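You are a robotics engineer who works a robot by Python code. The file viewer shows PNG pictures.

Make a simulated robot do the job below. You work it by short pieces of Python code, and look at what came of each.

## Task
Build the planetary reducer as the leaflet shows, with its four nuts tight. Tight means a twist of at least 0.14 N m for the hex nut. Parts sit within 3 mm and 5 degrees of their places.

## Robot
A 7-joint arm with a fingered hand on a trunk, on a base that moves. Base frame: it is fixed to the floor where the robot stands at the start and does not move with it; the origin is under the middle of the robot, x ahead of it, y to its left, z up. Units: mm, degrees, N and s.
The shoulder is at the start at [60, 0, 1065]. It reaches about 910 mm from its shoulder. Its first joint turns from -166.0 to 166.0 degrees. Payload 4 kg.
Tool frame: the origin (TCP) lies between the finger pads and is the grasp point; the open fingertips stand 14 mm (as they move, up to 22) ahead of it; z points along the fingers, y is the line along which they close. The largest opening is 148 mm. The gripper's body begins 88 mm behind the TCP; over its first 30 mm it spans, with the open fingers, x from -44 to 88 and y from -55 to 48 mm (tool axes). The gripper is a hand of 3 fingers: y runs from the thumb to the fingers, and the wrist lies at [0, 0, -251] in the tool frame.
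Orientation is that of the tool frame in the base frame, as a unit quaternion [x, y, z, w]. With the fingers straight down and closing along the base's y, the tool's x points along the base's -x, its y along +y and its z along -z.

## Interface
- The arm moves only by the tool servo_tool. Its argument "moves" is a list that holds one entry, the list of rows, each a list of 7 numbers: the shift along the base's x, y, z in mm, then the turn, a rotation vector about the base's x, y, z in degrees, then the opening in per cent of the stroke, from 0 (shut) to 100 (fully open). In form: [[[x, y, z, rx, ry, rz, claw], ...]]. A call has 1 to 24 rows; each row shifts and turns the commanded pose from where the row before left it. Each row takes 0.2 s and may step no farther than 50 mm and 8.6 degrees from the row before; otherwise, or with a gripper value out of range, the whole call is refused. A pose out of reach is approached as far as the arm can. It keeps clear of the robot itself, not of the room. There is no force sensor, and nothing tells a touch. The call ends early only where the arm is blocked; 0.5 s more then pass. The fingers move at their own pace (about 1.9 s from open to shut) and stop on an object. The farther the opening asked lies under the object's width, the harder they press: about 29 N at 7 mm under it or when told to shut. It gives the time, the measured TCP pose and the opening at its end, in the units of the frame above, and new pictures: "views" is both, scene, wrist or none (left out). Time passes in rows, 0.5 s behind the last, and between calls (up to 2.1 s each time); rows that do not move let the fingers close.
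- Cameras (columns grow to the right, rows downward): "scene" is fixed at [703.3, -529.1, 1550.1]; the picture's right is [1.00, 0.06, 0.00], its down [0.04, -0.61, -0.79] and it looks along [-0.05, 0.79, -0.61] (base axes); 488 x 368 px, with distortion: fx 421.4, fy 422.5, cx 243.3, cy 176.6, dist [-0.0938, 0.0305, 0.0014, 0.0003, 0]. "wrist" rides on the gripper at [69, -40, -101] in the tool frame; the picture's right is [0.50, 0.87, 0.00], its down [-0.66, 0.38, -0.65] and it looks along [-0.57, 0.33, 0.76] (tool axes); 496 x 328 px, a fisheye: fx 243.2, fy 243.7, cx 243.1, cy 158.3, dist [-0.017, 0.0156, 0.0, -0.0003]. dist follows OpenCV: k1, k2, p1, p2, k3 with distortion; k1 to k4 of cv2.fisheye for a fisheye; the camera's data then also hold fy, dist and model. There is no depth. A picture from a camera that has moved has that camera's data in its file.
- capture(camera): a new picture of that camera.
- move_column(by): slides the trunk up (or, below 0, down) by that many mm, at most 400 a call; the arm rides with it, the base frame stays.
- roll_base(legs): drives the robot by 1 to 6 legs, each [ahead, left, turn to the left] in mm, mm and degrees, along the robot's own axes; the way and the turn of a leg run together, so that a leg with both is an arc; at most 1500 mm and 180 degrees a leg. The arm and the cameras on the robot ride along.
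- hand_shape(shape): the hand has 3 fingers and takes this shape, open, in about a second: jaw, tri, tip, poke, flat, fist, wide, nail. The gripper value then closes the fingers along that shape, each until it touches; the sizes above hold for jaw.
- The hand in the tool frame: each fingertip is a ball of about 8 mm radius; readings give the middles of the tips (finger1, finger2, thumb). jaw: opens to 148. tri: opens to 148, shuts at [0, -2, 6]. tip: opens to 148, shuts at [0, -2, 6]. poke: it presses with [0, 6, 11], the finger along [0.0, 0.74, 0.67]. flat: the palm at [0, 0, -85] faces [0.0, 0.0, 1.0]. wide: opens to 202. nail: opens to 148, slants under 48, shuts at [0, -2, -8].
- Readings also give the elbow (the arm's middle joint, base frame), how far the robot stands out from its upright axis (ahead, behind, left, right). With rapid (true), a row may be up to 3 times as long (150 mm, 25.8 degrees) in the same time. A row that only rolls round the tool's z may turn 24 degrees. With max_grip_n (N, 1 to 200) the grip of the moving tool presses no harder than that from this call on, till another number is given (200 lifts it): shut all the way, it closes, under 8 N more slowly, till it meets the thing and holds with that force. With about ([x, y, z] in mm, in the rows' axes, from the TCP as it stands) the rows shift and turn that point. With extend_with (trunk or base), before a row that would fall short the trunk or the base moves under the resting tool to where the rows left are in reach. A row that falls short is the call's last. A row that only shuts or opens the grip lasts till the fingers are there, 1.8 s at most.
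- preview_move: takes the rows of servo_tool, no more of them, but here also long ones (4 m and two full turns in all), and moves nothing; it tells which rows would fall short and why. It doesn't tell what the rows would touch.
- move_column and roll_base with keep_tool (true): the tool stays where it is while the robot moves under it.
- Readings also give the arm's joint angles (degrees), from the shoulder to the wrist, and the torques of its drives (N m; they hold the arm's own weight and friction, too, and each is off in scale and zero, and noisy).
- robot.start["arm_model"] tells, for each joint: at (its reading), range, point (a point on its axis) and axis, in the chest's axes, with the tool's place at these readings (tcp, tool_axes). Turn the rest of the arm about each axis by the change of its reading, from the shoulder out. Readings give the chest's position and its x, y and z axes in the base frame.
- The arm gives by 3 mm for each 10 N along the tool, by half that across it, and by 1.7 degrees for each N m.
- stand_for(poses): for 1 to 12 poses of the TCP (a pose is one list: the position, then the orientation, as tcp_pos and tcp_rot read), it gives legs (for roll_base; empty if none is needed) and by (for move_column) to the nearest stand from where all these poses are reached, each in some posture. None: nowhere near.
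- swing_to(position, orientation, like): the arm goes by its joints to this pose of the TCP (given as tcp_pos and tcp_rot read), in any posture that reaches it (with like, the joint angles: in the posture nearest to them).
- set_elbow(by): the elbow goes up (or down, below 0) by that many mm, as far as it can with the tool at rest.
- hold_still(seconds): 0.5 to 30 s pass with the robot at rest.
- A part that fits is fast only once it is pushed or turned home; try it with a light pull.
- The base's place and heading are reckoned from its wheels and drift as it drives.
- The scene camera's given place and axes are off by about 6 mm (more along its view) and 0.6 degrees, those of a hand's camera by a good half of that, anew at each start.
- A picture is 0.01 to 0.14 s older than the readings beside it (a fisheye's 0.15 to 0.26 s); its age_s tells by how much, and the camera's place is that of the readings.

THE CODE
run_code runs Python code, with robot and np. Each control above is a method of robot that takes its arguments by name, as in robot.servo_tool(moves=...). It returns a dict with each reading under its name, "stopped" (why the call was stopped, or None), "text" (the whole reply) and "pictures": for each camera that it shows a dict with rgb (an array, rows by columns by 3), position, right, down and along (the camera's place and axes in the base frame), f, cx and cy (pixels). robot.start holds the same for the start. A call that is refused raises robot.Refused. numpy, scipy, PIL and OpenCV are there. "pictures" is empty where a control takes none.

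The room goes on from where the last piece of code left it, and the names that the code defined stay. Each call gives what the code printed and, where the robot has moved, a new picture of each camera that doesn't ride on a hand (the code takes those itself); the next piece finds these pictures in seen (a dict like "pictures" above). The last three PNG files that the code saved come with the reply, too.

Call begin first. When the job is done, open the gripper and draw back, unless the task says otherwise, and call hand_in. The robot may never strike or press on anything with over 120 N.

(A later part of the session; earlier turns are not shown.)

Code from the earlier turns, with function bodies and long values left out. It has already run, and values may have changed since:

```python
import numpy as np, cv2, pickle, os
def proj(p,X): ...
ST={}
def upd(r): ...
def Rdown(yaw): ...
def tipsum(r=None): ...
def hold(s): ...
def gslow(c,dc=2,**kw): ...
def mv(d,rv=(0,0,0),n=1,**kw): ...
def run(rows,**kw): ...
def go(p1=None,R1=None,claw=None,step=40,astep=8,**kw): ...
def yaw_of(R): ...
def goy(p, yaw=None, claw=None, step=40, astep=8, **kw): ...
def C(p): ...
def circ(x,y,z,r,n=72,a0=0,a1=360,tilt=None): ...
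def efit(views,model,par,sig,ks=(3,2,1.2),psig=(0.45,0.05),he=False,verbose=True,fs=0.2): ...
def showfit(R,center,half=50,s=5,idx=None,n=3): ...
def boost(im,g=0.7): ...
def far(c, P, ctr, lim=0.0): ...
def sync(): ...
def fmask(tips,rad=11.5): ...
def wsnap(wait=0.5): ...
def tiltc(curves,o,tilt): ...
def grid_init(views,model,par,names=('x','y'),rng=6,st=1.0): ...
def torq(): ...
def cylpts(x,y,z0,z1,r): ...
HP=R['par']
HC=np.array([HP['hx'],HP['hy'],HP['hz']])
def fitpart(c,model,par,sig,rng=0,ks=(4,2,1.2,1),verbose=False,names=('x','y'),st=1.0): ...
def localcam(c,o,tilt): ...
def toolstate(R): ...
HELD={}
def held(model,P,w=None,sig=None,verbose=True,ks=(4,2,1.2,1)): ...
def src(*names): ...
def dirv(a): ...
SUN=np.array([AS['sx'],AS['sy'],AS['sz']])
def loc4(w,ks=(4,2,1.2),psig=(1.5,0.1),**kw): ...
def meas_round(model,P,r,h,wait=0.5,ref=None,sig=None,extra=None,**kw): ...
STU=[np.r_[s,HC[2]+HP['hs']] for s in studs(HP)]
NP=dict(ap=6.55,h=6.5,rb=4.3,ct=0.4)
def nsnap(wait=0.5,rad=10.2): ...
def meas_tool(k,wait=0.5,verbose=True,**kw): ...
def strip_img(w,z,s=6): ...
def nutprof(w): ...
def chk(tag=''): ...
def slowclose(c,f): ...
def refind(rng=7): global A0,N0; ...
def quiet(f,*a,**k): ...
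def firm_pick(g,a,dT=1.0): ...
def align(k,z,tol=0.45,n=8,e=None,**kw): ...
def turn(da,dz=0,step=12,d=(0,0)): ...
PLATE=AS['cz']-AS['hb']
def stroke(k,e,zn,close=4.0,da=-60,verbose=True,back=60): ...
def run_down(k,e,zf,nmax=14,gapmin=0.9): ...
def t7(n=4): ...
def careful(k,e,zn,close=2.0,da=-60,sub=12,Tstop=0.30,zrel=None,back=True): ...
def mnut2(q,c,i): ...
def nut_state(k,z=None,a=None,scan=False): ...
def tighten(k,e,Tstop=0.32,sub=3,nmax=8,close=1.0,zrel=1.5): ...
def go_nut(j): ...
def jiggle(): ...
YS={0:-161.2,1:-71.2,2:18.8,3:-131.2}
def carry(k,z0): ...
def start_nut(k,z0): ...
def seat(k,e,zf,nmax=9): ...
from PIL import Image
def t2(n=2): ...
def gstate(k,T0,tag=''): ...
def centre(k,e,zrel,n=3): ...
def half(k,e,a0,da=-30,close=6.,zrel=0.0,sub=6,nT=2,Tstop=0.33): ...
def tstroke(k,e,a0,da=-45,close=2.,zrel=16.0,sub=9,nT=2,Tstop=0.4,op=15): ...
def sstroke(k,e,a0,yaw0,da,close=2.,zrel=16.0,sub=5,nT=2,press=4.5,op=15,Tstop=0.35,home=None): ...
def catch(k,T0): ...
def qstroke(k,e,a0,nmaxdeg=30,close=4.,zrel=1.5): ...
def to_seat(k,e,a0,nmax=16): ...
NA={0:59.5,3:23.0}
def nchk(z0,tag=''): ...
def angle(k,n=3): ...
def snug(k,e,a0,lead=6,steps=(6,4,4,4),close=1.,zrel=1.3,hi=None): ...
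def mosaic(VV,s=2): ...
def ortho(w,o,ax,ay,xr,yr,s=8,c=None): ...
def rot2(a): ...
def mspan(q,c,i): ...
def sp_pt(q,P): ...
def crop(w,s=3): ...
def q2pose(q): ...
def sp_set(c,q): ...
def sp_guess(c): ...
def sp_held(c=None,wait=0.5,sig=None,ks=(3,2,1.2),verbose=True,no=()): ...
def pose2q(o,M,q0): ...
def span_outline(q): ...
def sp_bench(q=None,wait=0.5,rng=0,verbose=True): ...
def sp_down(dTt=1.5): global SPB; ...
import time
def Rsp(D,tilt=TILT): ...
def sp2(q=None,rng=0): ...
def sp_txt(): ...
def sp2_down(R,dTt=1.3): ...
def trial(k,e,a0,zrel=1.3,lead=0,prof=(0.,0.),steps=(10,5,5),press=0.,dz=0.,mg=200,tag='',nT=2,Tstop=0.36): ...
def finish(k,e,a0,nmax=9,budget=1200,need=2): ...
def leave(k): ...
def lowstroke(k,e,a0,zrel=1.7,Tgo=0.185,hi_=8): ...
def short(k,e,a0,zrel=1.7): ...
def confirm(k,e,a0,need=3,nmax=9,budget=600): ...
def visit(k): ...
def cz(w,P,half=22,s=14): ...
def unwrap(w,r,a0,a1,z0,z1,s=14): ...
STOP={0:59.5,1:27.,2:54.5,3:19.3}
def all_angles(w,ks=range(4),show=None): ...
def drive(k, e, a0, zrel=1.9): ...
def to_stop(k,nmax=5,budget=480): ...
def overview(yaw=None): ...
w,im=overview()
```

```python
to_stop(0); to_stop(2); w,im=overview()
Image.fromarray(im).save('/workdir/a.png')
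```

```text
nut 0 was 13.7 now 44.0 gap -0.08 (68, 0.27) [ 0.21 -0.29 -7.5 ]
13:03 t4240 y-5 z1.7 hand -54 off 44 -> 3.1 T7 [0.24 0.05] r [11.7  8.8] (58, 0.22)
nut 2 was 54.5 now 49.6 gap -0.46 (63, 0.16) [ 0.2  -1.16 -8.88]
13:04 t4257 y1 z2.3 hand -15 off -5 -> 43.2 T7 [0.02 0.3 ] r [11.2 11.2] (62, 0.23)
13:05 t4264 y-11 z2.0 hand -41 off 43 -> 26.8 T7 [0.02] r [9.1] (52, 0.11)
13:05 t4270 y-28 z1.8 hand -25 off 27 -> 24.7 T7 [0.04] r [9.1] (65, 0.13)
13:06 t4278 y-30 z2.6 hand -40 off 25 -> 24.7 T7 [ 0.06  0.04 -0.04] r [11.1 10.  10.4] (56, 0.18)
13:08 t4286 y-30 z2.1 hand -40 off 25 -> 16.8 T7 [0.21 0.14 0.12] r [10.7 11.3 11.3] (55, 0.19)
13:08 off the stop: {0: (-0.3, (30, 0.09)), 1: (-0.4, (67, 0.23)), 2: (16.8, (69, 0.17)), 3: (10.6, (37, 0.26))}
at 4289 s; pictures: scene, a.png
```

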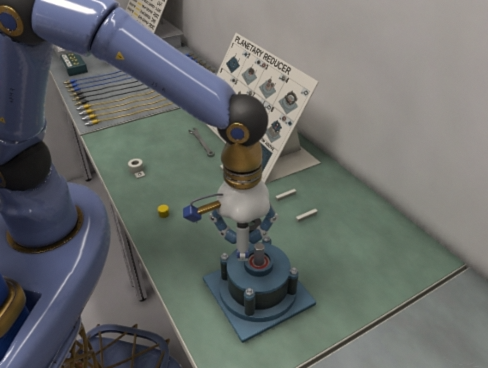

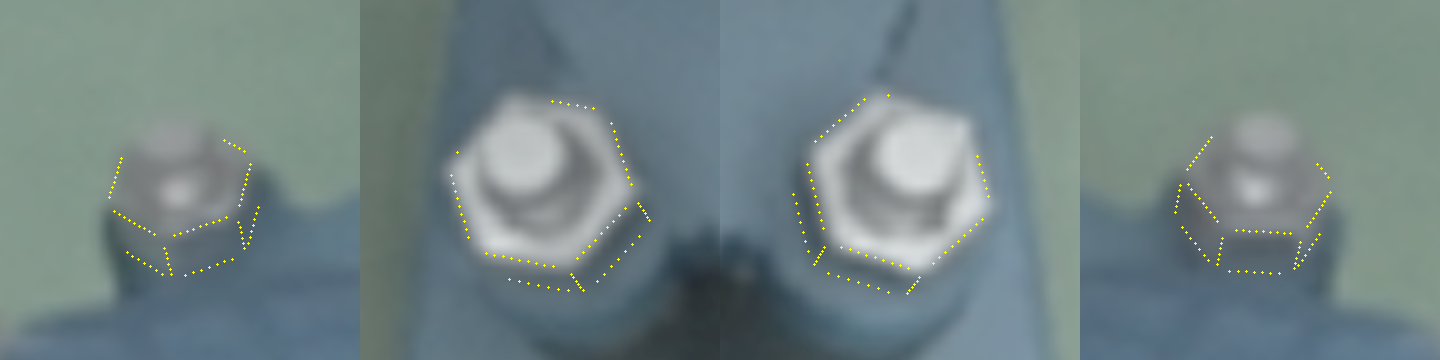

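```python
def last(k,e,a0,zrel=1.6,steps=(10,5,4)):
    hi=YS[k]+10; y=hi-((hi-(a0-30))%60)
    if y<YS[k]-46: y=min(y+60,YS[k]+13)
    def corr(e): return np.r_[-0.6*e[:2],0.7*(PLATE+zrel-STU[k][2]-e[2])]
    for j in range(3):
        if abs(y-ST['yaw'])>10 or np.hypot(*e[:2])>0.8 or abs(corr(e)[2])>0.6:
            d=corr(e); turn(y-ST['yaw']+1e-3,d[2],22,d=d[:2]); e=meas_tool(k,wait=0,verbose=False,skip=(k,))
    d=corr(e)*0.5; z0=e[2]+STU[k][2]-PLATE; out=[]; rr=[]; e0=e
    pre=[[0,0,0,0,0,y-ST['yaw'],13.],[d[0],d[1],d[2],0,0,0,13.],[0,0,0,0,0,0,13.]]+[[0,0,0,0,0,0,0.]]*2; ST['yaw']=y
    for i,s in enumerate(steps):
        run((pre if i==0 else [])+[[0,0,0,0,0,-s,0.]],max_grip_n=200); ST['yaw']-=s; ST['claw']=0.
        out.append(torq()[6]); t=np.array(ST['r']['fingertips']); rr.append(np.hypot(t[:,0],t[:,1]).mean())
        if out[-1]>0.235 or rr[-1]<10.0 or out[-1]<max(out)-0.05: break
    done=y-ST['yaw']; b=YS[k]-ST['yaw']; n=int(np.ceil(abs(b)/22+1e-3))
    run([[0,0,0,0,0,0,13.],[0,0,0.6,0,0,0,13.]]+[[0,0,0,0,0,b/n,13.]]*n); ST['claw']=13.; ST['yaw']=YS[k]
    e,z,a,R=nut_state(k,PLATE+6.5,scan=True); off=(a-STOP[k]+15)%60-15; NA[k]=a
    print('%s t%.0f y%.0f z%.1f'%(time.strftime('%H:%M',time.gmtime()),ST['r']['clock'],y-YS[k],z0),np.round(e0[:2],1),'hand %.0f off %.1f T7'%(-done,off),np.round(out,2),'r',np.round(rr,1),R['q'])
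    return e,a,off,out[-1],R
def final(k,nmax=8,budget=420,tol=4.0):
    t0=time.time(); e,a0=visit(k); ok=False
    for i in range(nmax):
        e,a0,off,T,R=last(k,e,a0); ok=off<tol and T>0.225
        if ok or time.time()-t0>budget: break
    leave(k); return ok
print(final(2)); w,im=overview()
Image.fromarray(im).save('/workdir/a.png')
```

```text
nut 2 was 11.3 now 10.7 gap -0.67 (54, 0.21) [-0.33 -0.8  -6.82]
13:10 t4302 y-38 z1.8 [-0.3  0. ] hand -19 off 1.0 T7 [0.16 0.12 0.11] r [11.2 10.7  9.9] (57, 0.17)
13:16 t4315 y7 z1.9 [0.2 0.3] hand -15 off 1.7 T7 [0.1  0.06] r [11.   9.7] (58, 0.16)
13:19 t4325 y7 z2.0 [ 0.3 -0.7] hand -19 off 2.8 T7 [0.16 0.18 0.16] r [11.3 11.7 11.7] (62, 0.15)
False
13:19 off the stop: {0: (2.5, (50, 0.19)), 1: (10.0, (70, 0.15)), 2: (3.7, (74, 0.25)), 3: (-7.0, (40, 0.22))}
at 4329 s; pictures: scene, a.png
```

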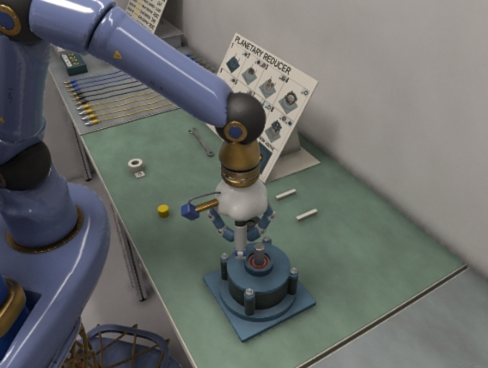

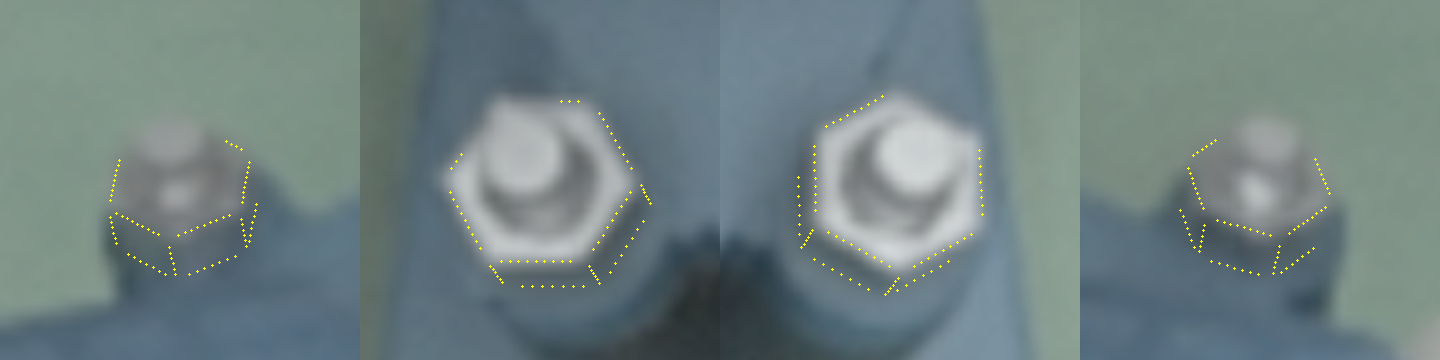

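```python
def last(k,e,a0,zrel=2.1):
    hi=YS[k]+14; ya=hi-((hi-(a0-30))%60); y=min(ya,YS[k]+0.5); lead=ya-y
    dfc=(a0-STOP[k]+8)%60-8; room=y-(YS[k]-61)
    first=min(room,max(4.,max(dfc,0)+10-lead*0.8)); steps=[first]+[4.]*int(min(2,(room-first)//4))
    def corr(e): return np.r_[-0.6*e[:2],0.7*(PLATE+zrel-STU[k][2]-e[2])]
    for j in range(3):
        if abs(y-ST['yaw'])>10 or np.hypot(*e[:2])>0.8 or abs(corr(e)[2])>0.6:
            d=corr(e); turn(y-ST['yaw']+1e-3,d[2],22,d=d[:2]); e=meas_tool(k,wait=0,verbose=False,skip=(k,))
    d=corr(e)*0.5; z0=e[2]+STU[k][2]-PLATE; out=[]; rr=[]; e0=e
    pre=[[0,0,0,0,0,y-ST['yaw'],13.],[d[0],d[1],d[2],0,0,0,13.],[0,0,0,0,0,0,13.]]+[[0,0,0,0,0,0,0.]]*2; ST['yaw']=y
    for i,s in enumerate(steps):
        n=int(np.ceil(s/12)); run((pre if i==0 else [])+[[0,0,0,0,0,-s/n,0.]]*n,max_grip_n=200); ST['yaw']-=s; ST['claw']=0.
        out.append(torq()[6]); t=np.array(ST['r']['fingertips']); rr.append(np.hypot(t[:,0],t[:,1]).mean())
        if out[-1]>0.215 or rr[-1]<10.0 or out[-1]<max(out)-0.05: break
    done=y-ST['yaw']; b=YS[k]-ST['yaw']; n=int(np.ceil(abs(b)/22+1e-3))
    run([[0,0,0,0,0,0,13.],[0,0,0.6,0,0,0,13.]]+[[0,0,0,0,0,b/n,13.]]*n); ST['claw']=13.; ST['yaw']=YS[k]
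    e,z,a,R=nut_state(k,PLATE+6.5,scan=True); off=(a-STOP[k]+8)%60-8; NA[k]=a
    print('%s t%.0f y%.0f z%.1f'%(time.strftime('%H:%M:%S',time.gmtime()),ST['r']['clock'],y-YS[k],z0),np.round(e0[:2],1),'hand %.0f off %.0f -> %.1f T7'%(-done,dfc,off),np.round(out,2),'r',np.round(rr,1),R['q'])
    return e,a,off,out[-1],R
def visit(k):
    s=STU[k]; phi=HP['ha']+90*k
    goy(np.r_[s[:2],1012],YS[k],step=45,astep=8.5); sync()
    goy(np.r_[(s+dirv(phi)*4)[:2],985],step=15); goy(s+[0,0,14],step=14); e=meas_tool(k,verbose=False,skip=(k,))
    mv([-0.8*e[0],-0.8*e[1],3-e[2]],n=2); e=meas_tool(k,wait=0,verbose=False,skip=(k,))
    mv([-0.6*e[0],-0.6*e[1],-5.5-e[2]],n=3); e,z,a,R=nut_state(k,PLATE+6.5,scan=True); print('nut',k,'off %.1f'%((a-STOP[k]+8)%60-8),R['q'],e); return e,a
def final(k,nmax=7,budget=300,tol=4.5):
    t0=time.time(); e,a0=visit(k); ok=False
    for i in range(nmax):
        e,a0,off,T,R=last(k,e,a0); ok=off<tol and T>0.205
        if ok or time.time()-t0>budget: break
    leave(k); print('  ok',ok); return ok
final(2); final(1); w,im=overview()
Image.fromarray(im).save('/workdir/a.png')
```

```text
nut 2 off 0.8 (63, 0.18) [ 0.44 -0.25 -6.69]
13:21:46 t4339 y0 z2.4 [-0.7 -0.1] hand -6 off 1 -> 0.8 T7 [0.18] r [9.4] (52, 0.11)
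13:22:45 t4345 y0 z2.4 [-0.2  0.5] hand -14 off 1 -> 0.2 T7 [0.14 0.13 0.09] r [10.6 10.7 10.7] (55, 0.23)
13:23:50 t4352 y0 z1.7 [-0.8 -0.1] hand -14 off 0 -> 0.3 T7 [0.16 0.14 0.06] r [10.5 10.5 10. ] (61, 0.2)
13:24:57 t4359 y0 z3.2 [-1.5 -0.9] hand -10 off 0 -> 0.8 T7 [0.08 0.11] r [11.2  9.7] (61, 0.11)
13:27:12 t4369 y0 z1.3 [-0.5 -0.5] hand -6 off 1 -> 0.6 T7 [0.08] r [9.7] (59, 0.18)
  ok False
nut 1 off 10.5 (52, 0.14) [-0.05 -0.33 -6.56]
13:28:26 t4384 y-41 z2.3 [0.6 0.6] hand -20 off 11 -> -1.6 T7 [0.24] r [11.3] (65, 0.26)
  ok True
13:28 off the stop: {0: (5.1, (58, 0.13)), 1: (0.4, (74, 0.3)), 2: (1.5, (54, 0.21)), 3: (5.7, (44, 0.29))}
at 4387 s; pictures: scene, a.png
```

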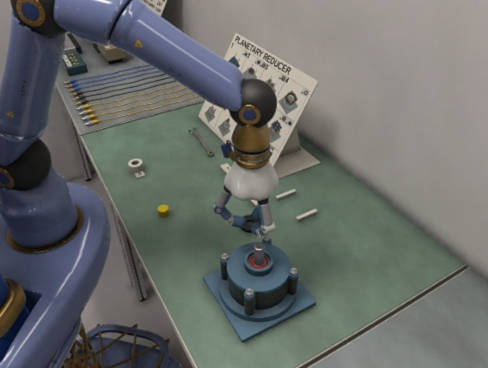

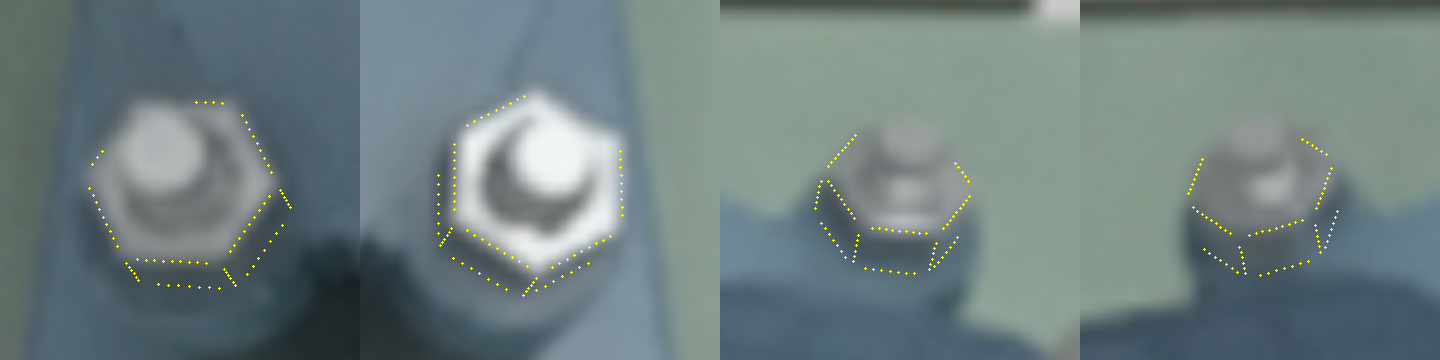

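```python
def final(k,nmax=6,budget=240,tol=4.5,zrel=1.8):
    t0=time.time(); e,a0=visit(k); ok=False
    for i in range(nmax):
        e,a0,off,T,R=last(k,e,a0,zrel); ok=off<tol and T>0.205
        if ok or time.time()-t0>budget: break
    leave(k); print('  ok',ok); return ok
final(0,zrel=1.6); final(3,zrel=1.9); final(2,zrel=1.3); w,im=overview()
Image.fromarray(im).save('/workdir/a.png')
```

```text
nut 0 off 3.3 (51, 0.4) [-1.42  0.2  -6.59]
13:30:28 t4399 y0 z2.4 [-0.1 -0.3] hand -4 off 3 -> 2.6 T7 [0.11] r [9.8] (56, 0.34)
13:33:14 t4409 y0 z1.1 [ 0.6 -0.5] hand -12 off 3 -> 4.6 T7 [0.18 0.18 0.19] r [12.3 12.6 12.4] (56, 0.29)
  ok False
nut 3 off 50.5 (44, 0.26) [ 1.41 -0.1  -5.9 ]
Traceback (most recent call last):
  File "code285", line 4, in final
    e,a0,off,T,R=last(k,e,a0,zrel); ok=off<tol and T>0.205
                 ~~~~^^^^^^^^^^^^^
  File "code284", line 8, in last
    d=corr(e); turn(y-ST['yaw']+1e-3,d[2],22,d=d[:2]); e=meas_tool(k,wait=0,verbose=False,skip=(k,))
               ~~~~^^^^^^^^^^^^^^^^^^^^^^^^^^^^^^^^^^
  File "code187", line 7, in turn
    return run([[d[0]/n,d[1]/n,dz/n,0,0,da/n,float(ST['claw'])]]*n)
  File "code15", line 6, in run
    r=upd(robot.servo_tool(moves=[ch],**kw))
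          ~~~~~~~~~~~~~~~~^^^^^^^^^^^^^^^^^
Refused: row 1 steps farther than a row can; nothing moved
at 4416 s; pictures: scene
```

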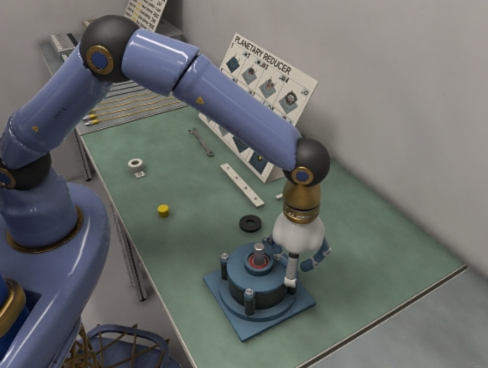

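```python
ST['yaw']=YS[3]; print(yaw_of(ST['cR']),YS[3])
def turn(da,dz=0,step=12,d=(0,0)):
    n=int(np.ceil(abs(da)/step)); c=float(ST['claw'])
    if abs(da/n)>8.5 and np.linalg.norm([d[0],d[1],dz])>1e-6: rows=[[0,0,0,0,0,da/n,c]]*n+[[d[0],d[1],dz,0,0,0,c]]
    else: rows=[[d[0]/n,d[1]/n,dz/n,0,0,da/n,c]]*n
    r=run(rows); ST['yaw']+=da; return r
k=3; e,z,a0,R=nut_state(k,PLATE+6.5,scan=True); t0=time.time()
for i in range(6):
    e,a0,off,T,R=last(k,e,a0,1.9)
    if (off<4.5 and T>0.205) or time.time()-t0>240: break
leave(3); w,im=overview()
Image.fromarray(im).save('/workdir/a.png')
```

```text
-131.2 -131.2
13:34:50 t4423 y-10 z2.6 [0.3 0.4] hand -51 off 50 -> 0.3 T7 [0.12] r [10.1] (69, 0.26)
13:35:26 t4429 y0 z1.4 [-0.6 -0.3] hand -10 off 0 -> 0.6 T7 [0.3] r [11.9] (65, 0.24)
13:35 off the stop: {0: (6.6, (68, 0.24)), 1: (2.3, (34, 0.1)), 2: (46.7, (32, 0.27)), 3: (1.0, (70, 0.25))}
at 4433 s; pictures: scene, a.png
```

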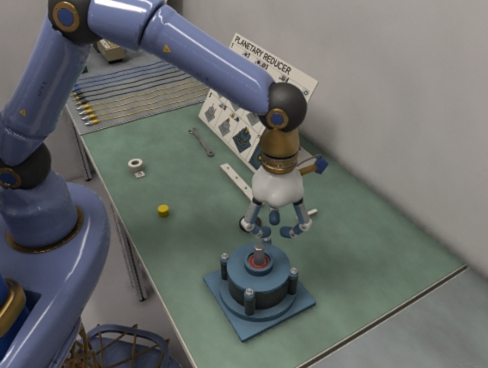

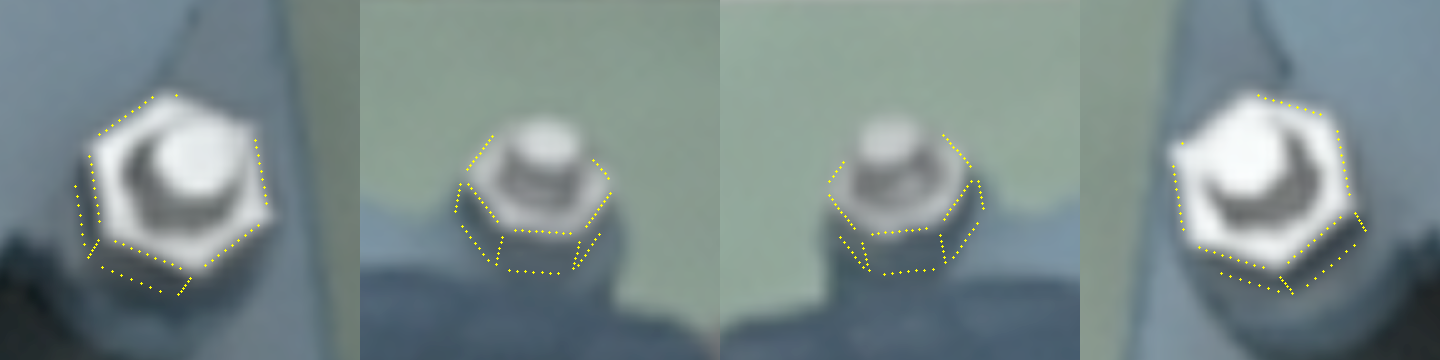

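```python
def last(k,e,a0,zrel=1.7):
    hi=YS[k]+2.5; y=hi-((hi-(a0-30))%60)
    dfc=(a0-STOP[k]+8)%60-8; room=y-(YS[k]-69)
    first=min(room,max(dfc,0)+10); steps=[first]+[4.]*int(min(2,(room-first)//3.5))
    def corr(e): return np.r_[-0.6*e[:2],0.7*(PLATE+zrel-STU[k][2]-e[2])]
    for j in range(3):
        if abs(y-ST['yaw'])>10 or np.hypot(*e[:2])>0.8 or abs(corr(e)[2])>0.6:
            d=corr(e); turn(y-ST['yaw']+1e-3,d[2],22,d=d[:2]); e=meas_tool(k,wait=0,verbose=False,skip=(k,))
    d=corr(e)*0.5; z0=e[2]+STU[k][2]-PLATE; out=[]; rr=[]; e0=e
    pre=[[0,0,0,0,0,y-ST['yaw'],13.],[d[0],d[1],d[2],0,0,0,13.],[0,0,0,0,0,0,13.]]+[[0,0,0,0,0,0,0.]]*2; ST['yaw']=y
    for i,s in enumerate(steps):
        n=int(np.ceil(s/12)); run((pre if i==0 else [])+[[0,0,0,0,0,-s/n,0.]]*n,max_grip_n=200); ST['yaw']-=s; ST['claw']=0.
        out.append(torq()[6]); t=np.array(ST['r']['fingertips']); rr.append(np.hypot(t[:,0],t[:,1]).mean())
        if out[-1]>0.205 or rr[-1]<10.0 or out[-1]<max(out)-0.05: break
    done=y-ST['yaw']; b=YS[k]-ST['yaw']; n=int(np.ceil(abs(b)/22+1e-3))
    run([[0,0,0,0,0,0,13.],[0,0,0.8,0,0,0,13.]]+[[0,0,0,0,0,b/n,13.]]*n); ST['claw']=13.; ST['yaw']=YS[k]
    e,z,a,R=nut_state(k,PLATE+6.5,scan=True); off=(a-STOP[k]+8)%60-8; NA[k]=a
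    print('%s t%.0f y%.0f z%.1f'%(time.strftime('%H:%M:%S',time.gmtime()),ST['r']['clock'],y-YS[k],z0),np.round(e0[:2],1),'hand %.0f off %.0f -> %.1f T7'%(-done,dfc,off),np.round(out,2),'r',np.round(rr,1),R['q'])
    return e,a,off,out[-1],R
def overview(yaw=None):      # two nuts at a time, from the near side
    yaw=ST['yaw'] if yaw is None else yaw; b=HP['ha']+45-30; yaw=b+90*np.round((yaw-b)/90)
    if yaw>40: yaw-=90
    ims=[]; res={}
    for y in (yaw,yaw-180 if yaw>-70 else yaw+180):
        goy(np.r_[(HC-dirv(y+30)*25)[:2],1012],y,step=45,astep=8.5); w=nsnap(0.8)
        ks=[j for j in range(4) if (STU[j]-HC)[:2]@dirv(y+30)[:2]<0]; o,im=all_angles(w,ks); res.update(o); ims.append(im)
    print(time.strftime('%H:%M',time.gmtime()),'off the stop:',{j:(float(res[j][0]),res[j][1]) for j in sorted(res)}); return w,np.hstack(ims)
final(0,zrel=1.7,budget=200); final(2,zrel=1.5,budget=200); w,im=overview()
Image.fromarray(im).save('/workdir/a.png')
```

```text
nut 0 off 3.0 (54, 0.26) [-0.37 -0.24 -9.28]
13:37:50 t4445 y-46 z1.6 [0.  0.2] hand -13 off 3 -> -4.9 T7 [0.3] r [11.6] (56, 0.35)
  ok True
nut 2 off 0.3 (55, 0.27) [ 0.73  1.33 -5.76]
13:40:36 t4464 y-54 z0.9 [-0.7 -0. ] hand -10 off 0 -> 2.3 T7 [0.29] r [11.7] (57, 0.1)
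  ok True
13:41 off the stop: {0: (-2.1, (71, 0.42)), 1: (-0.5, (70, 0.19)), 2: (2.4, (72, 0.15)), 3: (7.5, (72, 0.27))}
at 4473 s; pictures: scene, a.png
```

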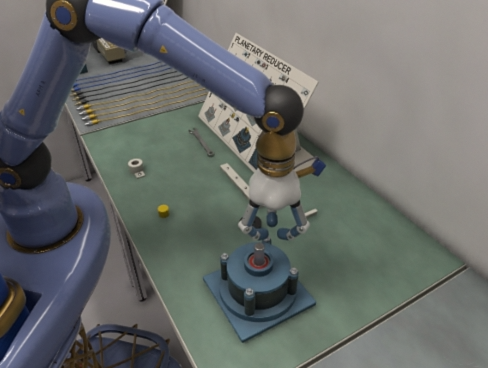

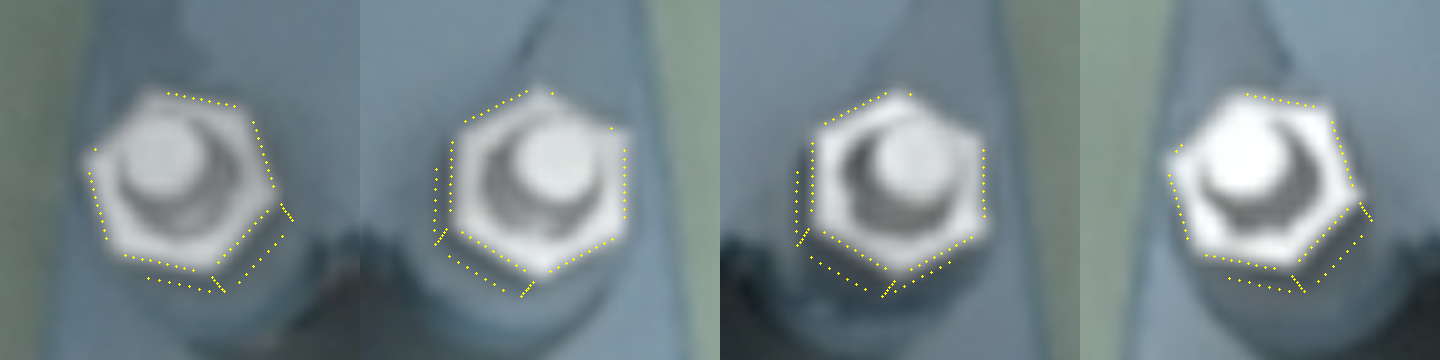

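```python
final(3,zrel=1.9,budget=150,tol=3.5); w,im=overview()
Image.fromarray(im).save('/workdir/a.png')
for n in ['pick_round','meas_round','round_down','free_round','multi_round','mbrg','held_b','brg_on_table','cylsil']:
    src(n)
```

```text
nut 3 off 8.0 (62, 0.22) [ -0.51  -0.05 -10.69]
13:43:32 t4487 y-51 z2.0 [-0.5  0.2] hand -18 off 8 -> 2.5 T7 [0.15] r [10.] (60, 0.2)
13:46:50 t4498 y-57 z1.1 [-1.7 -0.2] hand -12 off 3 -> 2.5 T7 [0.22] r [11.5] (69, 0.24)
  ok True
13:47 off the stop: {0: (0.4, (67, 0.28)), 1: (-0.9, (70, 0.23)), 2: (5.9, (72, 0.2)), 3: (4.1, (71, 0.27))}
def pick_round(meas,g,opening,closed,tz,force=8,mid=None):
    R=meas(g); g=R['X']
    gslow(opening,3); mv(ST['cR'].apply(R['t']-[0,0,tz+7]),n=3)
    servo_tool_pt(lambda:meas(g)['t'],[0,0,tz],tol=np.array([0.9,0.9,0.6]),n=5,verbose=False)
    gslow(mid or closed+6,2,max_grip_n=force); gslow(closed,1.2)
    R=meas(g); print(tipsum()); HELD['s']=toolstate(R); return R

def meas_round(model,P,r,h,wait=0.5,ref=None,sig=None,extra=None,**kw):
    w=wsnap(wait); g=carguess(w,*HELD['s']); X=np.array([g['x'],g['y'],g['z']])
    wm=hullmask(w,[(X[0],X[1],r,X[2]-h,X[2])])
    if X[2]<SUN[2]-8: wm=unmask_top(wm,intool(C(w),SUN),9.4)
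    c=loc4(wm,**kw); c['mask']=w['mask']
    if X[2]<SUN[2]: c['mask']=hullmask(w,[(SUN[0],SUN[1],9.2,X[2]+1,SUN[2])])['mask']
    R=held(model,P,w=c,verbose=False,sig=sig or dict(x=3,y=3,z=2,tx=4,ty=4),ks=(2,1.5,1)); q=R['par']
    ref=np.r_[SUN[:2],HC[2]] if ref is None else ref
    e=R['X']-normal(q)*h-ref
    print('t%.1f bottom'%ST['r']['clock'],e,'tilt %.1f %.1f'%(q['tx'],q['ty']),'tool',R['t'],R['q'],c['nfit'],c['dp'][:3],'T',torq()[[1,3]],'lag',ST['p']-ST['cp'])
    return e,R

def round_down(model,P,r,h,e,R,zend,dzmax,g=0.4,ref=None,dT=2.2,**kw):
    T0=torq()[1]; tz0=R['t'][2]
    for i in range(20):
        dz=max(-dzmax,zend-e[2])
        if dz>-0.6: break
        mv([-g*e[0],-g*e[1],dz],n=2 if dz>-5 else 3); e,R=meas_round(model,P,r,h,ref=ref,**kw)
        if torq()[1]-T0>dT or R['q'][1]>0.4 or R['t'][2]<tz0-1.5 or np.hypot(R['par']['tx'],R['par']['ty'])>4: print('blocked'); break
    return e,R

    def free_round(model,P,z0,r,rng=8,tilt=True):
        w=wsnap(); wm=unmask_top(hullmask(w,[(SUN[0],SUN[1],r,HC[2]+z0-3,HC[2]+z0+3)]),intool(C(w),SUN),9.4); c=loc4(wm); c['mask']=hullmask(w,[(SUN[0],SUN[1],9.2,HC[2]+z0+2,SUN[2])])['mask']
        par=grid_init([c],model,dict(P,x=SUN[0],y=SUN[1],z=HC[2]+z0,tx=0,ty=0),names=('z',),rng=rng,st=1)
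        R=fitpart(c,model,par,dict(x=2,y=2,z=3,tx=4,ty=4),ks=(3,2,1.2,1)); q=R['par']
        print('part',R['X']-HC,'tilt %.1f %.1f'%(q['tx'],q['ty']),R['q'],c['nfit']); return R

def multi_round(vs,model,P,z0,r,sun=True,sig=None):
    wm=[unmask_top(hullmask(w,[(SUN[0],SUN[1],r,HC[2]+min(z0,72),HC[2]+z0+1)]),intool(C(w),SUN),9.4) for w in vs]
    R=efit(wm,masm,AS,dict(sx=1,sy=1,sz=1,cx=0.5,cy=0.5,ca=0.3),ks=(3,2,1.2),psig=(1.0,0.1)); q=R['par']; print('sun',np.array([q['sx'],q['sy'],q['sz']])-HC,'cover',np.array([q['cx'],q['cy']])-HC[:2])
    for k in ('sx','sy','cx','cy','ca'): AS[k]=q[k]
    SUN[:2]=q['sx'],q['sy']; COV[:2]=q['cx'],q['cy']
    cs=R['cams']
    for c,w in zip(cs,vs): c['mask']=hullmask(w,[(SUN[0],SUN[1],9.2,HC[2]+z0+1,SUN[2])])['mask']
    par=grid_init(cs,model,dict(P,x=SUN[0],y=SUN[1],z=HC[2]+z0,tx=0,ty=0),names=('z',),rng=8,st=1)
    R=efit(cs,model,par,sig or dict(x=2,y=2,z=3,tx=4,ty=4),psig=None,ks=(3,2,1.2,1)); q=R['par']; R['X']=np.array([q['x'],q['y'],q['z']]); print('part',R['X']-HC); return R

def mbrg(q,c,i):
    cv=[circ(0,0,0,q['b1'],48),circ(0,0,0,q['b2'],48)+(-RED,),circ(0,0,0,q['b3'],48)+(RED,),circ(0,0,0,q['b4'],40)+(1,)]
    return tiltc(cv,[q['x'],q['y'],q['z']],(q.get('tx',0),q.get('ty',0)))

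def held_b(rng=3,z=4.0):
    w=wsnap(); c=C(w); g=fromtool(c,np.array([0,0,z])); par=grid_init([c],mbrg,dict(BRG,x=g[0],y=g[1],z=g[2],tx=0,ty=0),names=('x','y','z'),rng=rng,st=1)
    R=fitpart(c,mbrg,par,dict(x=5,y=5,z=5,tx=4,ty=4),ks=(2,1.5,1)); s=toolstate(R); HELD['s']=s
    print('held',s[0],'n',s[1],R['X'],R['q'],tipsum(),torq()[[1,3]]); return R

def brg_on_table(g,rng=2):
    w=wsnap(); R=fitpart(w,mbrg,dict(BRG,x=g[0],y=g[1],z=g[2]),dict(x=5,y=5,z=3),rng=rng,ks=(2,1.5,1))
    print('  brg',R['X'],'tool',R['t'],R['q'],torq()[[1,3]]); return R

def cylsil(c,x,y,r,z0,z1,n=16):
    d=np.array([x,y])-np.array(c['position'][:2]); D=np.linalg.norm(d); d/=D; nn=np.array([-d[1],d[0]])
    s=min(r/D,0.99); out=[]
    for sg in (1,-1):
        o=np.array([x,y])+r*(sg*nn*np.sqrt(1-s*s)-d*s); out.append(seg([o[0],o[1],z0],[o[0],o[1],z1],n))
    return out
at 4508 s; pictures: scene, a.png
```

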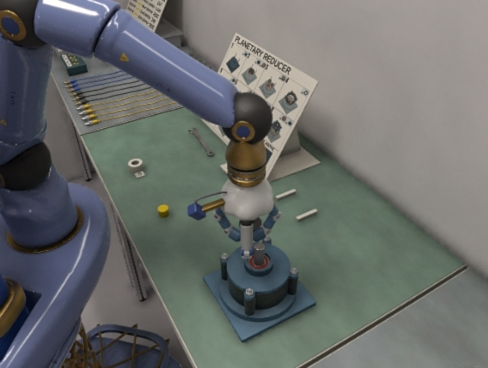

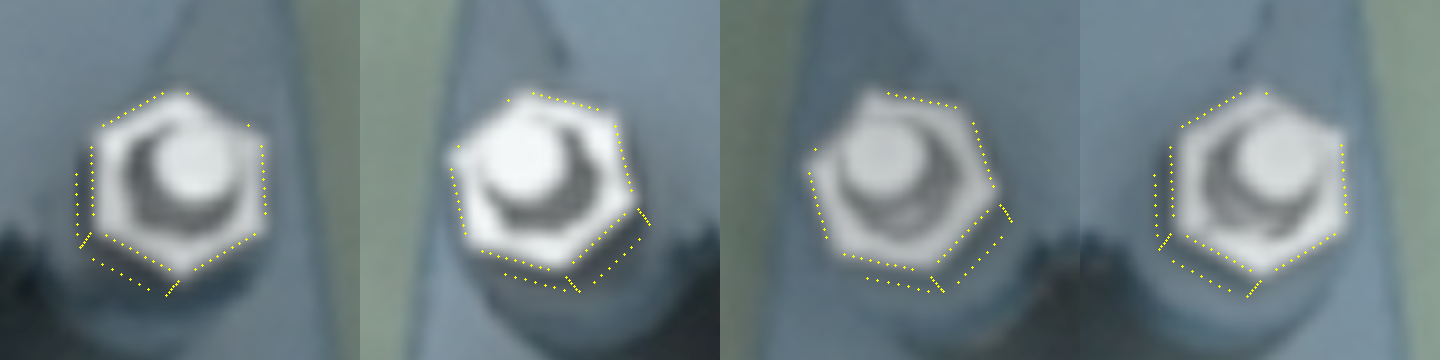

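```python
SG=np.array([665,197,859.])
goy([SG[0]-20,SG[1]-20,1020],-41,step=45,astep=8.5); upd(robot.hand_shape(shape='tri')); ST['claw']=100; hold(0.6); sync()
goy(SG+[0,0,60],claw=60,step=35); V=[wsnap(0.8)]
goy(SG+[0,0,22]-dirv(-11)*0,step=20); V.append(wsnap(0.6))
goy(SG+[0,0,35],-101,step=20,astep=8.5); V.append(wsnap(0.6))
def mseal(q,c,i):
    o=[q['x'],q['y'],q['z']]; tl=(q.get('tx',0),q.get('ty',0)); lc=localcam(c,np.array(o),tl)
    P,T=circ(0,0,0,q['ro'],60); cv=[(P,T,0,far(lc,P,(0,0),q.get('fm',-0.1)))]
    P,T=circ(0,0,0,q['ri'],36); cv.append((P,T,0,~far(lc,P,(0,0),0.1) if not q.get('full',0) else None))
    P,T=circ(0,0,-q['h'],q['ro'],60); cv.append((P,T,0,~far(lc,P,(0,0),-0.35)))
    return tiltc(cv,o,tl)
par=grid_init([C(v) for v in V],mseal,dict(x=SG[0],y=SG[1],z=857.,ro=26.9,ri=10.6,h=6.),names=('x','y','z'),rng=(6,6,4),st=1.5)
R=efit([C(v) for v in V],mseal,par,dict(x=4,y=4,z=4,ro=1,ri=1,h=3),ks=(4,3,2,1.2),psig=(0.6,0.05)); SEAL=dict(R['par'])
Image.fromarray(boost(showfit(R,[SEAL['x'],SEAL['y'],855],62,5,n=3),0.5)).save('/workdir/a.png')
```

```text
off by [-1.6  3.3  1.6]
  off by [ 1.6 -3.8 -2. ]
  off by [ 0.3 -4.6  0.5]
  off by [-0.5 -3.9 -1.9]
x=665.88(0.61) y=200.05(0.42) z=860.97(1.18) ro=26.78(0.23) ri=11.27(0.11) h=6.84(0.34)
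 n/med: 71/0.09 73/0.10 74/0.11
at 4517 s; pictures: scene, a.png
```

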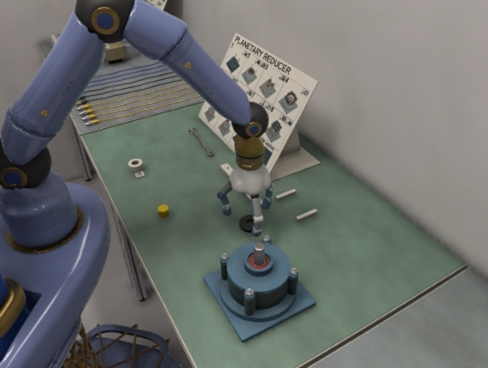

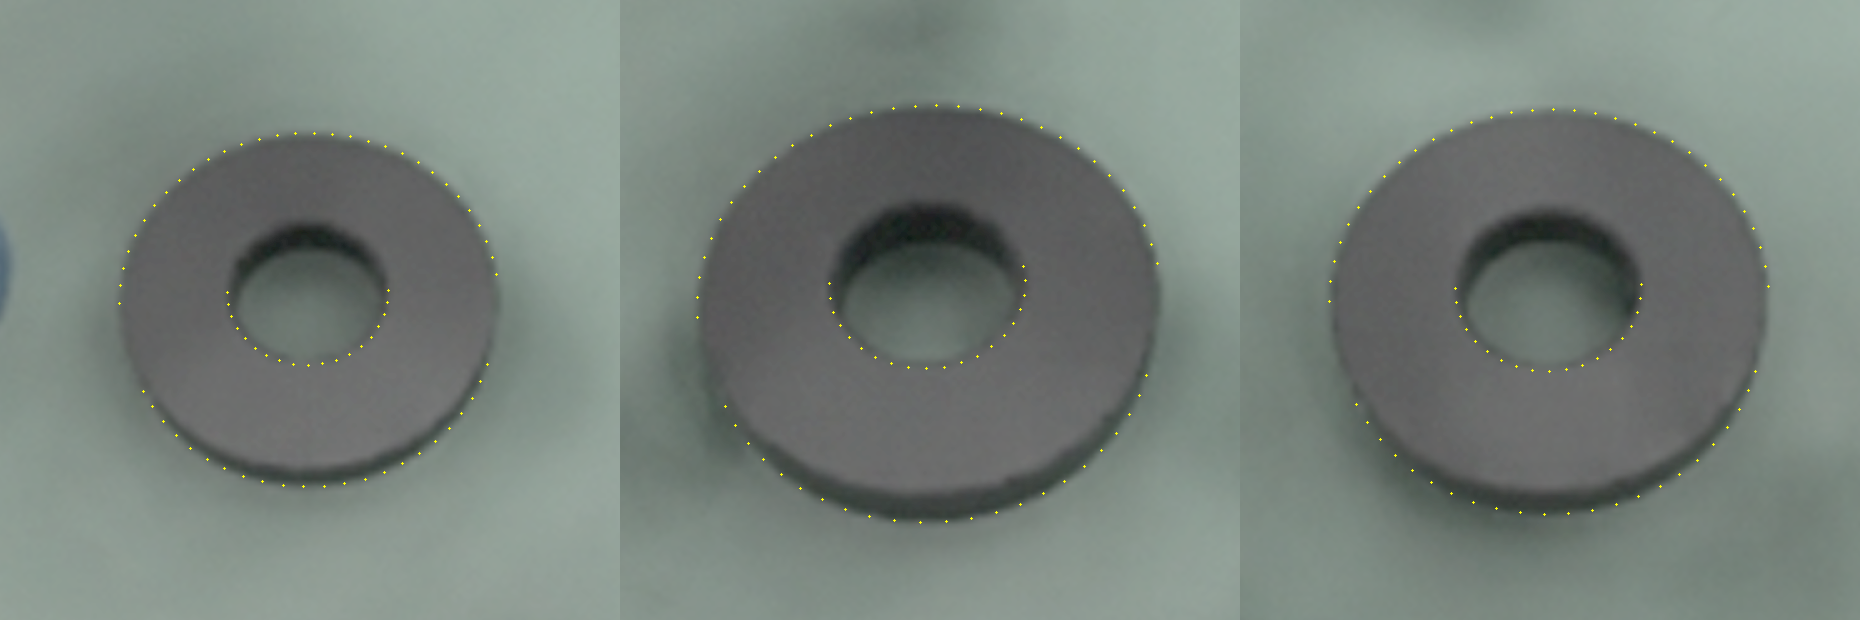

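```python
SEALP=dict(ro=26.85,ri=11.2,h=6.7)
def seal_tab(g,wait=0.5):
    w=wsnap(wait); R=fitpart(w,mseal,dict(SEALP,x=g[0],y=g[1],z=g[2]),dict(x=5,y=5,z=1.0),rng=2,ks=(2,1.5,1)); ST['w']=w
    print('  seal',R['X'],'tool',R['t'],R['q'],'T2 %.1f'%torq()[1]); return R
g=np.array([SEAL['x'],SEAL['y'],860.3]); goy(g+[0,0,16],-56,claw=45,step=15); R=seal_tab(g); g=R['X'].copy(); g[2]=860.3
for i in range(3):
    if np.hypot(*R['t'][:2])<0.8: break
    mv(ST['cR'].apply((R['t']-[0,0,10])*[0.7,0.7,0.7])); R=seal_tab(g)
T0=torq()[1]
for i in range(10):
    d=ST['cR'].apply(R['t']*[0.4,0.4,0]); d[2]=-2.0 if R['t'][2]>9 else -1.0; mv(d); R=seal_tab(g)
    if torq()[1]-T0>0.9 or R['t'][2]<2.5: break
print(ST['p'],tipsum())
gslow(39,2,max_grip_n=7); gslow(32,1.0); hold(0.6); R=seal_tab(g); print(tipsum()); HELD['s']=toolstate(R)
mv([0,0,9],n=4); R=held(mseal,SEALP); print(tipsum()); jiggle(); R=held(mseal,SEALP); print(tipsum())
Image.fromarray(boost(showfit(R,R['X'],75,6,n=1),0.6)).save('/workdir/a.png')
```

```text
off by [-0.28 -4.35 -0.6 ]
  seal [664.65 200.25 860.85] tool [ 3.92  1.63 14.68] (68, 0.11) T2 -14.3
  seal [666.6  199.51 860.28] tool [ 0.77  0.95 11.49] (66, 0.14) T2 -13.8
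  seal [665.6  199.65 860.3 ] tool [ 0.4   0.34 10.03] (68, 0.16) T2 -14.4
  seal [665.32 200.19 860.81] tool [-0.36  0.46  8.1 ] (66, 0.15) T2 -14.5
  seal [665.21 199.98 860.65] tool [-1.13 -0.01  6.81] (61, 0.13) T2 -14.4
  seal [665.24 198.91 861.66] tool [-0.56 -0.95  6.54] (61, 0.14) T2 -14.7
  seal [665.63 199.94 859.83] tool [ 0.35 -0.43  5.2 ] (61, 0.18) T2 -14.5
  seal [666.61 200.11 861.23] tool [-0.13  0.34  5.16] (62, 0.13) T2 -14.2
  seal [665.44 200.25 860.75] tool [-0.06  0.19  4.22] (61, 0.14) T2 -13.6
  seal [665.49 199.96 861.73] tool [ 0.8  -0.19  4.4 ] (64, 0.22) T2 -12.0
[665.8 199.2 866. ] w 65.8 r [41.2 40.1 40.9] z [5.9 5.9 7.1]
  seal [664.45 199.84 860.58] tool [ 1.03 -1.23  3.32] (49, 0.16) T2 -12.4
w 52.6 r [32.7 31.5 33.5] z [5.  5.4 5.1]
held [ 0.91 -1.08  3.74] n [0.89 0.39] a 123.6 (48, 0.09) w 52.4 r [32.7 31.5 32.4] z [5.  5.4 5.6] [-14.28  -4.68]
w 52.4 r [32.7 31.5 32.4] z [5.  5.4 5.6]
held [ 1.29 -1.44  3.72] n [ 0.47 -0.27] a 123.6 (47, 0.14) w 50.7 r [32.7 31.5 34.1] z [5.  5.4 6. ] [-14.44  -4.65]
w 50.7 r [32.7 31.5 34.1] z [5.  5.4 6. ]
at 4536 s; pictures: scene, a.png
```

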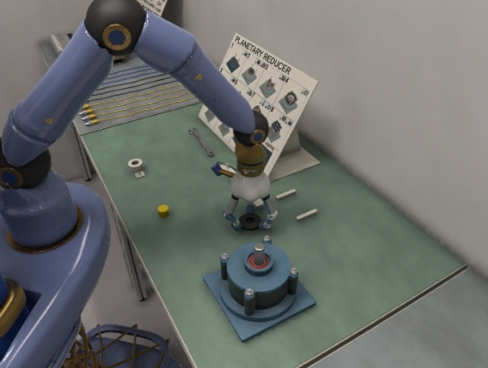

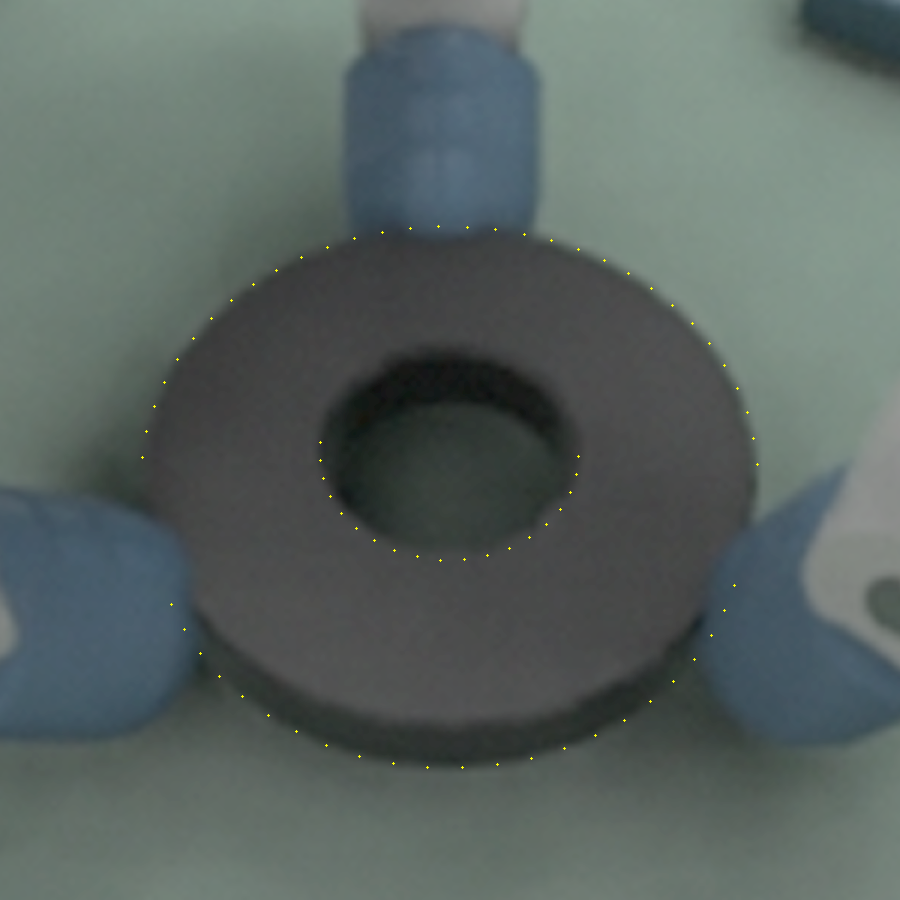

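```python
sync(); goy(np.r_[ST['cp'][:2],1026],step=22); goy(np.r_[SUN[:2],1026],step=25); sync()
HS=11.0
def ms(): return meas_round(mseal,SEALP,27,HS,ref=SUN)
e,R=ms(); mv([-0.8*e[0],-0.8*e[1],-(e[2]-7)],n=3); e,R=ms()
for i in range(4):
    if np.hypot(*e[:2])<0.45: break
    mv([-0.55*e[0],-0.55*e[1],-0.4*(e[2]-4)]); e,R=ms()
Image.fromarray(boost(showfit(R,R['X'],75,6,n=1),0.6)).save('/workdir/a.png')
```

```text
t4540.0 bottom [-2.88  0.58 21.42] tilt -0.0 -0.8 tool [ 0.81 -1.2   4.49] (47, 0.17) (189, 0.26) [-0.34 -0.2   0.66] T [-13.29  -6.11] lag [-0.1  0.4  0.2]
t4541.5 bottom [ 0.01 -0.79  7.83] tilt 0.5 -0.8 tool [ 0.77 -1.42  4.4 ] (43, 0.09) (177, 0.27) [-0.54 -1.13  0.16] T [-13.12  -5.82] lag [0.79 1.17 0.92]
t4542.6 bottom [ 0.5  -0.99  6.23] tilt 0.4 -0.9 tool [ 0.81 -1.46  4.39] (46, 0.07) (181, 0.26) [-0.47 -0.31 -0.74] T [-13.3   -6.07] lag [ 1.1  -1.27  2.36]
t4543.7 bottom [ 0.73 -0.61  5.87] tilt 0.2 -0.9 tool [ 0.78 -1.36  4.46] (45, 0.09) (177, 0.25) [ 0.43 -0.8   0.19] T [-13.22  -6.02] lag [ 0.18 -0.61  1.65]
t4544.8 bottom [ 0.14 -0.06  4.68] tilt 0.4 -0.7 tool [ 0.77 -1.41  4.39] (48, 0.14) (173, 0.31) [-0.17 -0.81  0.17] T [-13.25  -5.96] lag [1.08 0.45 1.29]
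at 4545 s; pictures: scene, a.png
```

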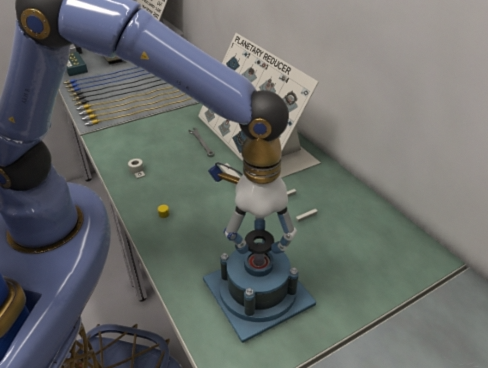

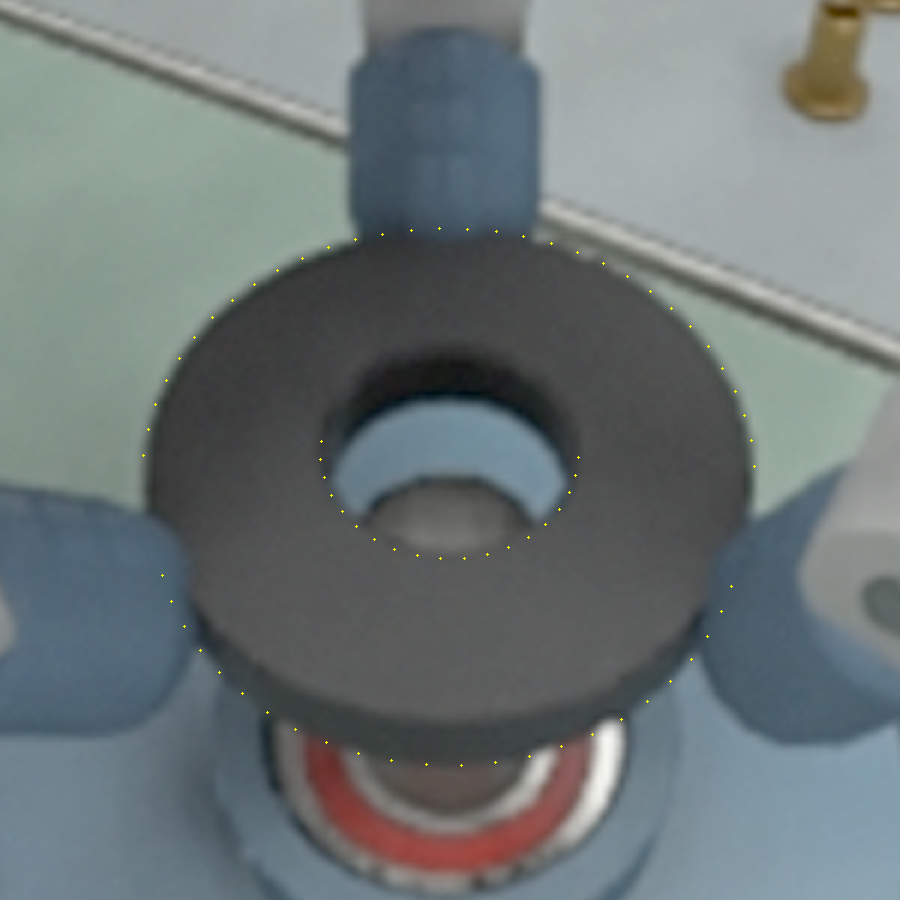

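```python
T0=torq()[1]; tz0=R['t'][2]; ok=True
for dz in (-4,-4,-6,-12,-12):
    mv([-0.4*e[0],-0.4*e[1],max(dz,-33.5-e[2])],n=2 if dz>-7 else 3); e,R=ms()
    if torq()[1]-T0>1.5 or R['t'][2]<tz0-1.5 or np.hypot(R['par']['tx'],R['par']['ty'])>4: print('blocked'); ok=False; break
Image.fromarray(boost(showfit(R,R['X'],75,6,n=1),0.6)).save('/workdir/a.png')
```

```text
t4545.9 bottom [-0.6  -0.25  1.49] tilt 0.0 -0.9 tool [ 0.76 -1.34  4.48] (45, 0.1) (171, 0.26) [-0.95 -0.   -0.07] T [-13.22  -6.07] lag [ 1.53 -0.67  2.49]
t4547.1 bottom [-0.46  0.73 -2.83] tilt 0.0 -0.7 tool [ 0.84 -1.22  4.45] (44, 0.09) (171, 0.26) [-0.27 -1.17 -0.64] T [-13.39  -5.95] lag [0.49 0.92 2.59]
t4548.3 bottom [ 0.07  0.62 -8.49] tilt 0.1 -0.7 tool [ 0.74 -1.2   4.52] (52, 0.14) (169, 0.23) [ 0.2   0.13 -0.42] T [-13.49  -5.93] lag [ 0.61 -0.78  3.29]
t4549.9 bottom [ -0.19  -0.29 -20.19] tilt 0.7 -0.9 tool [ 0.71 -1.54  4.3 ] (40, 0.07) (196, 0.35) [-1.12 -0.75  0.34] T [-13.7   -5.88] lag [0.94 0.06 1.39]
t4551.4 bottom [  0.79  -0.91 -34.08] tilt -1.3 -1.0 tool [ 1.21 -1.39  4.6 ] (38, 0.05) (194, 0.25) [-0.46 -0.15  1.05] T [-13.87  -5.75] lag [ 2.36 -1.55 -0.31]
at 4551 s; pictures: scene, a.png
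```

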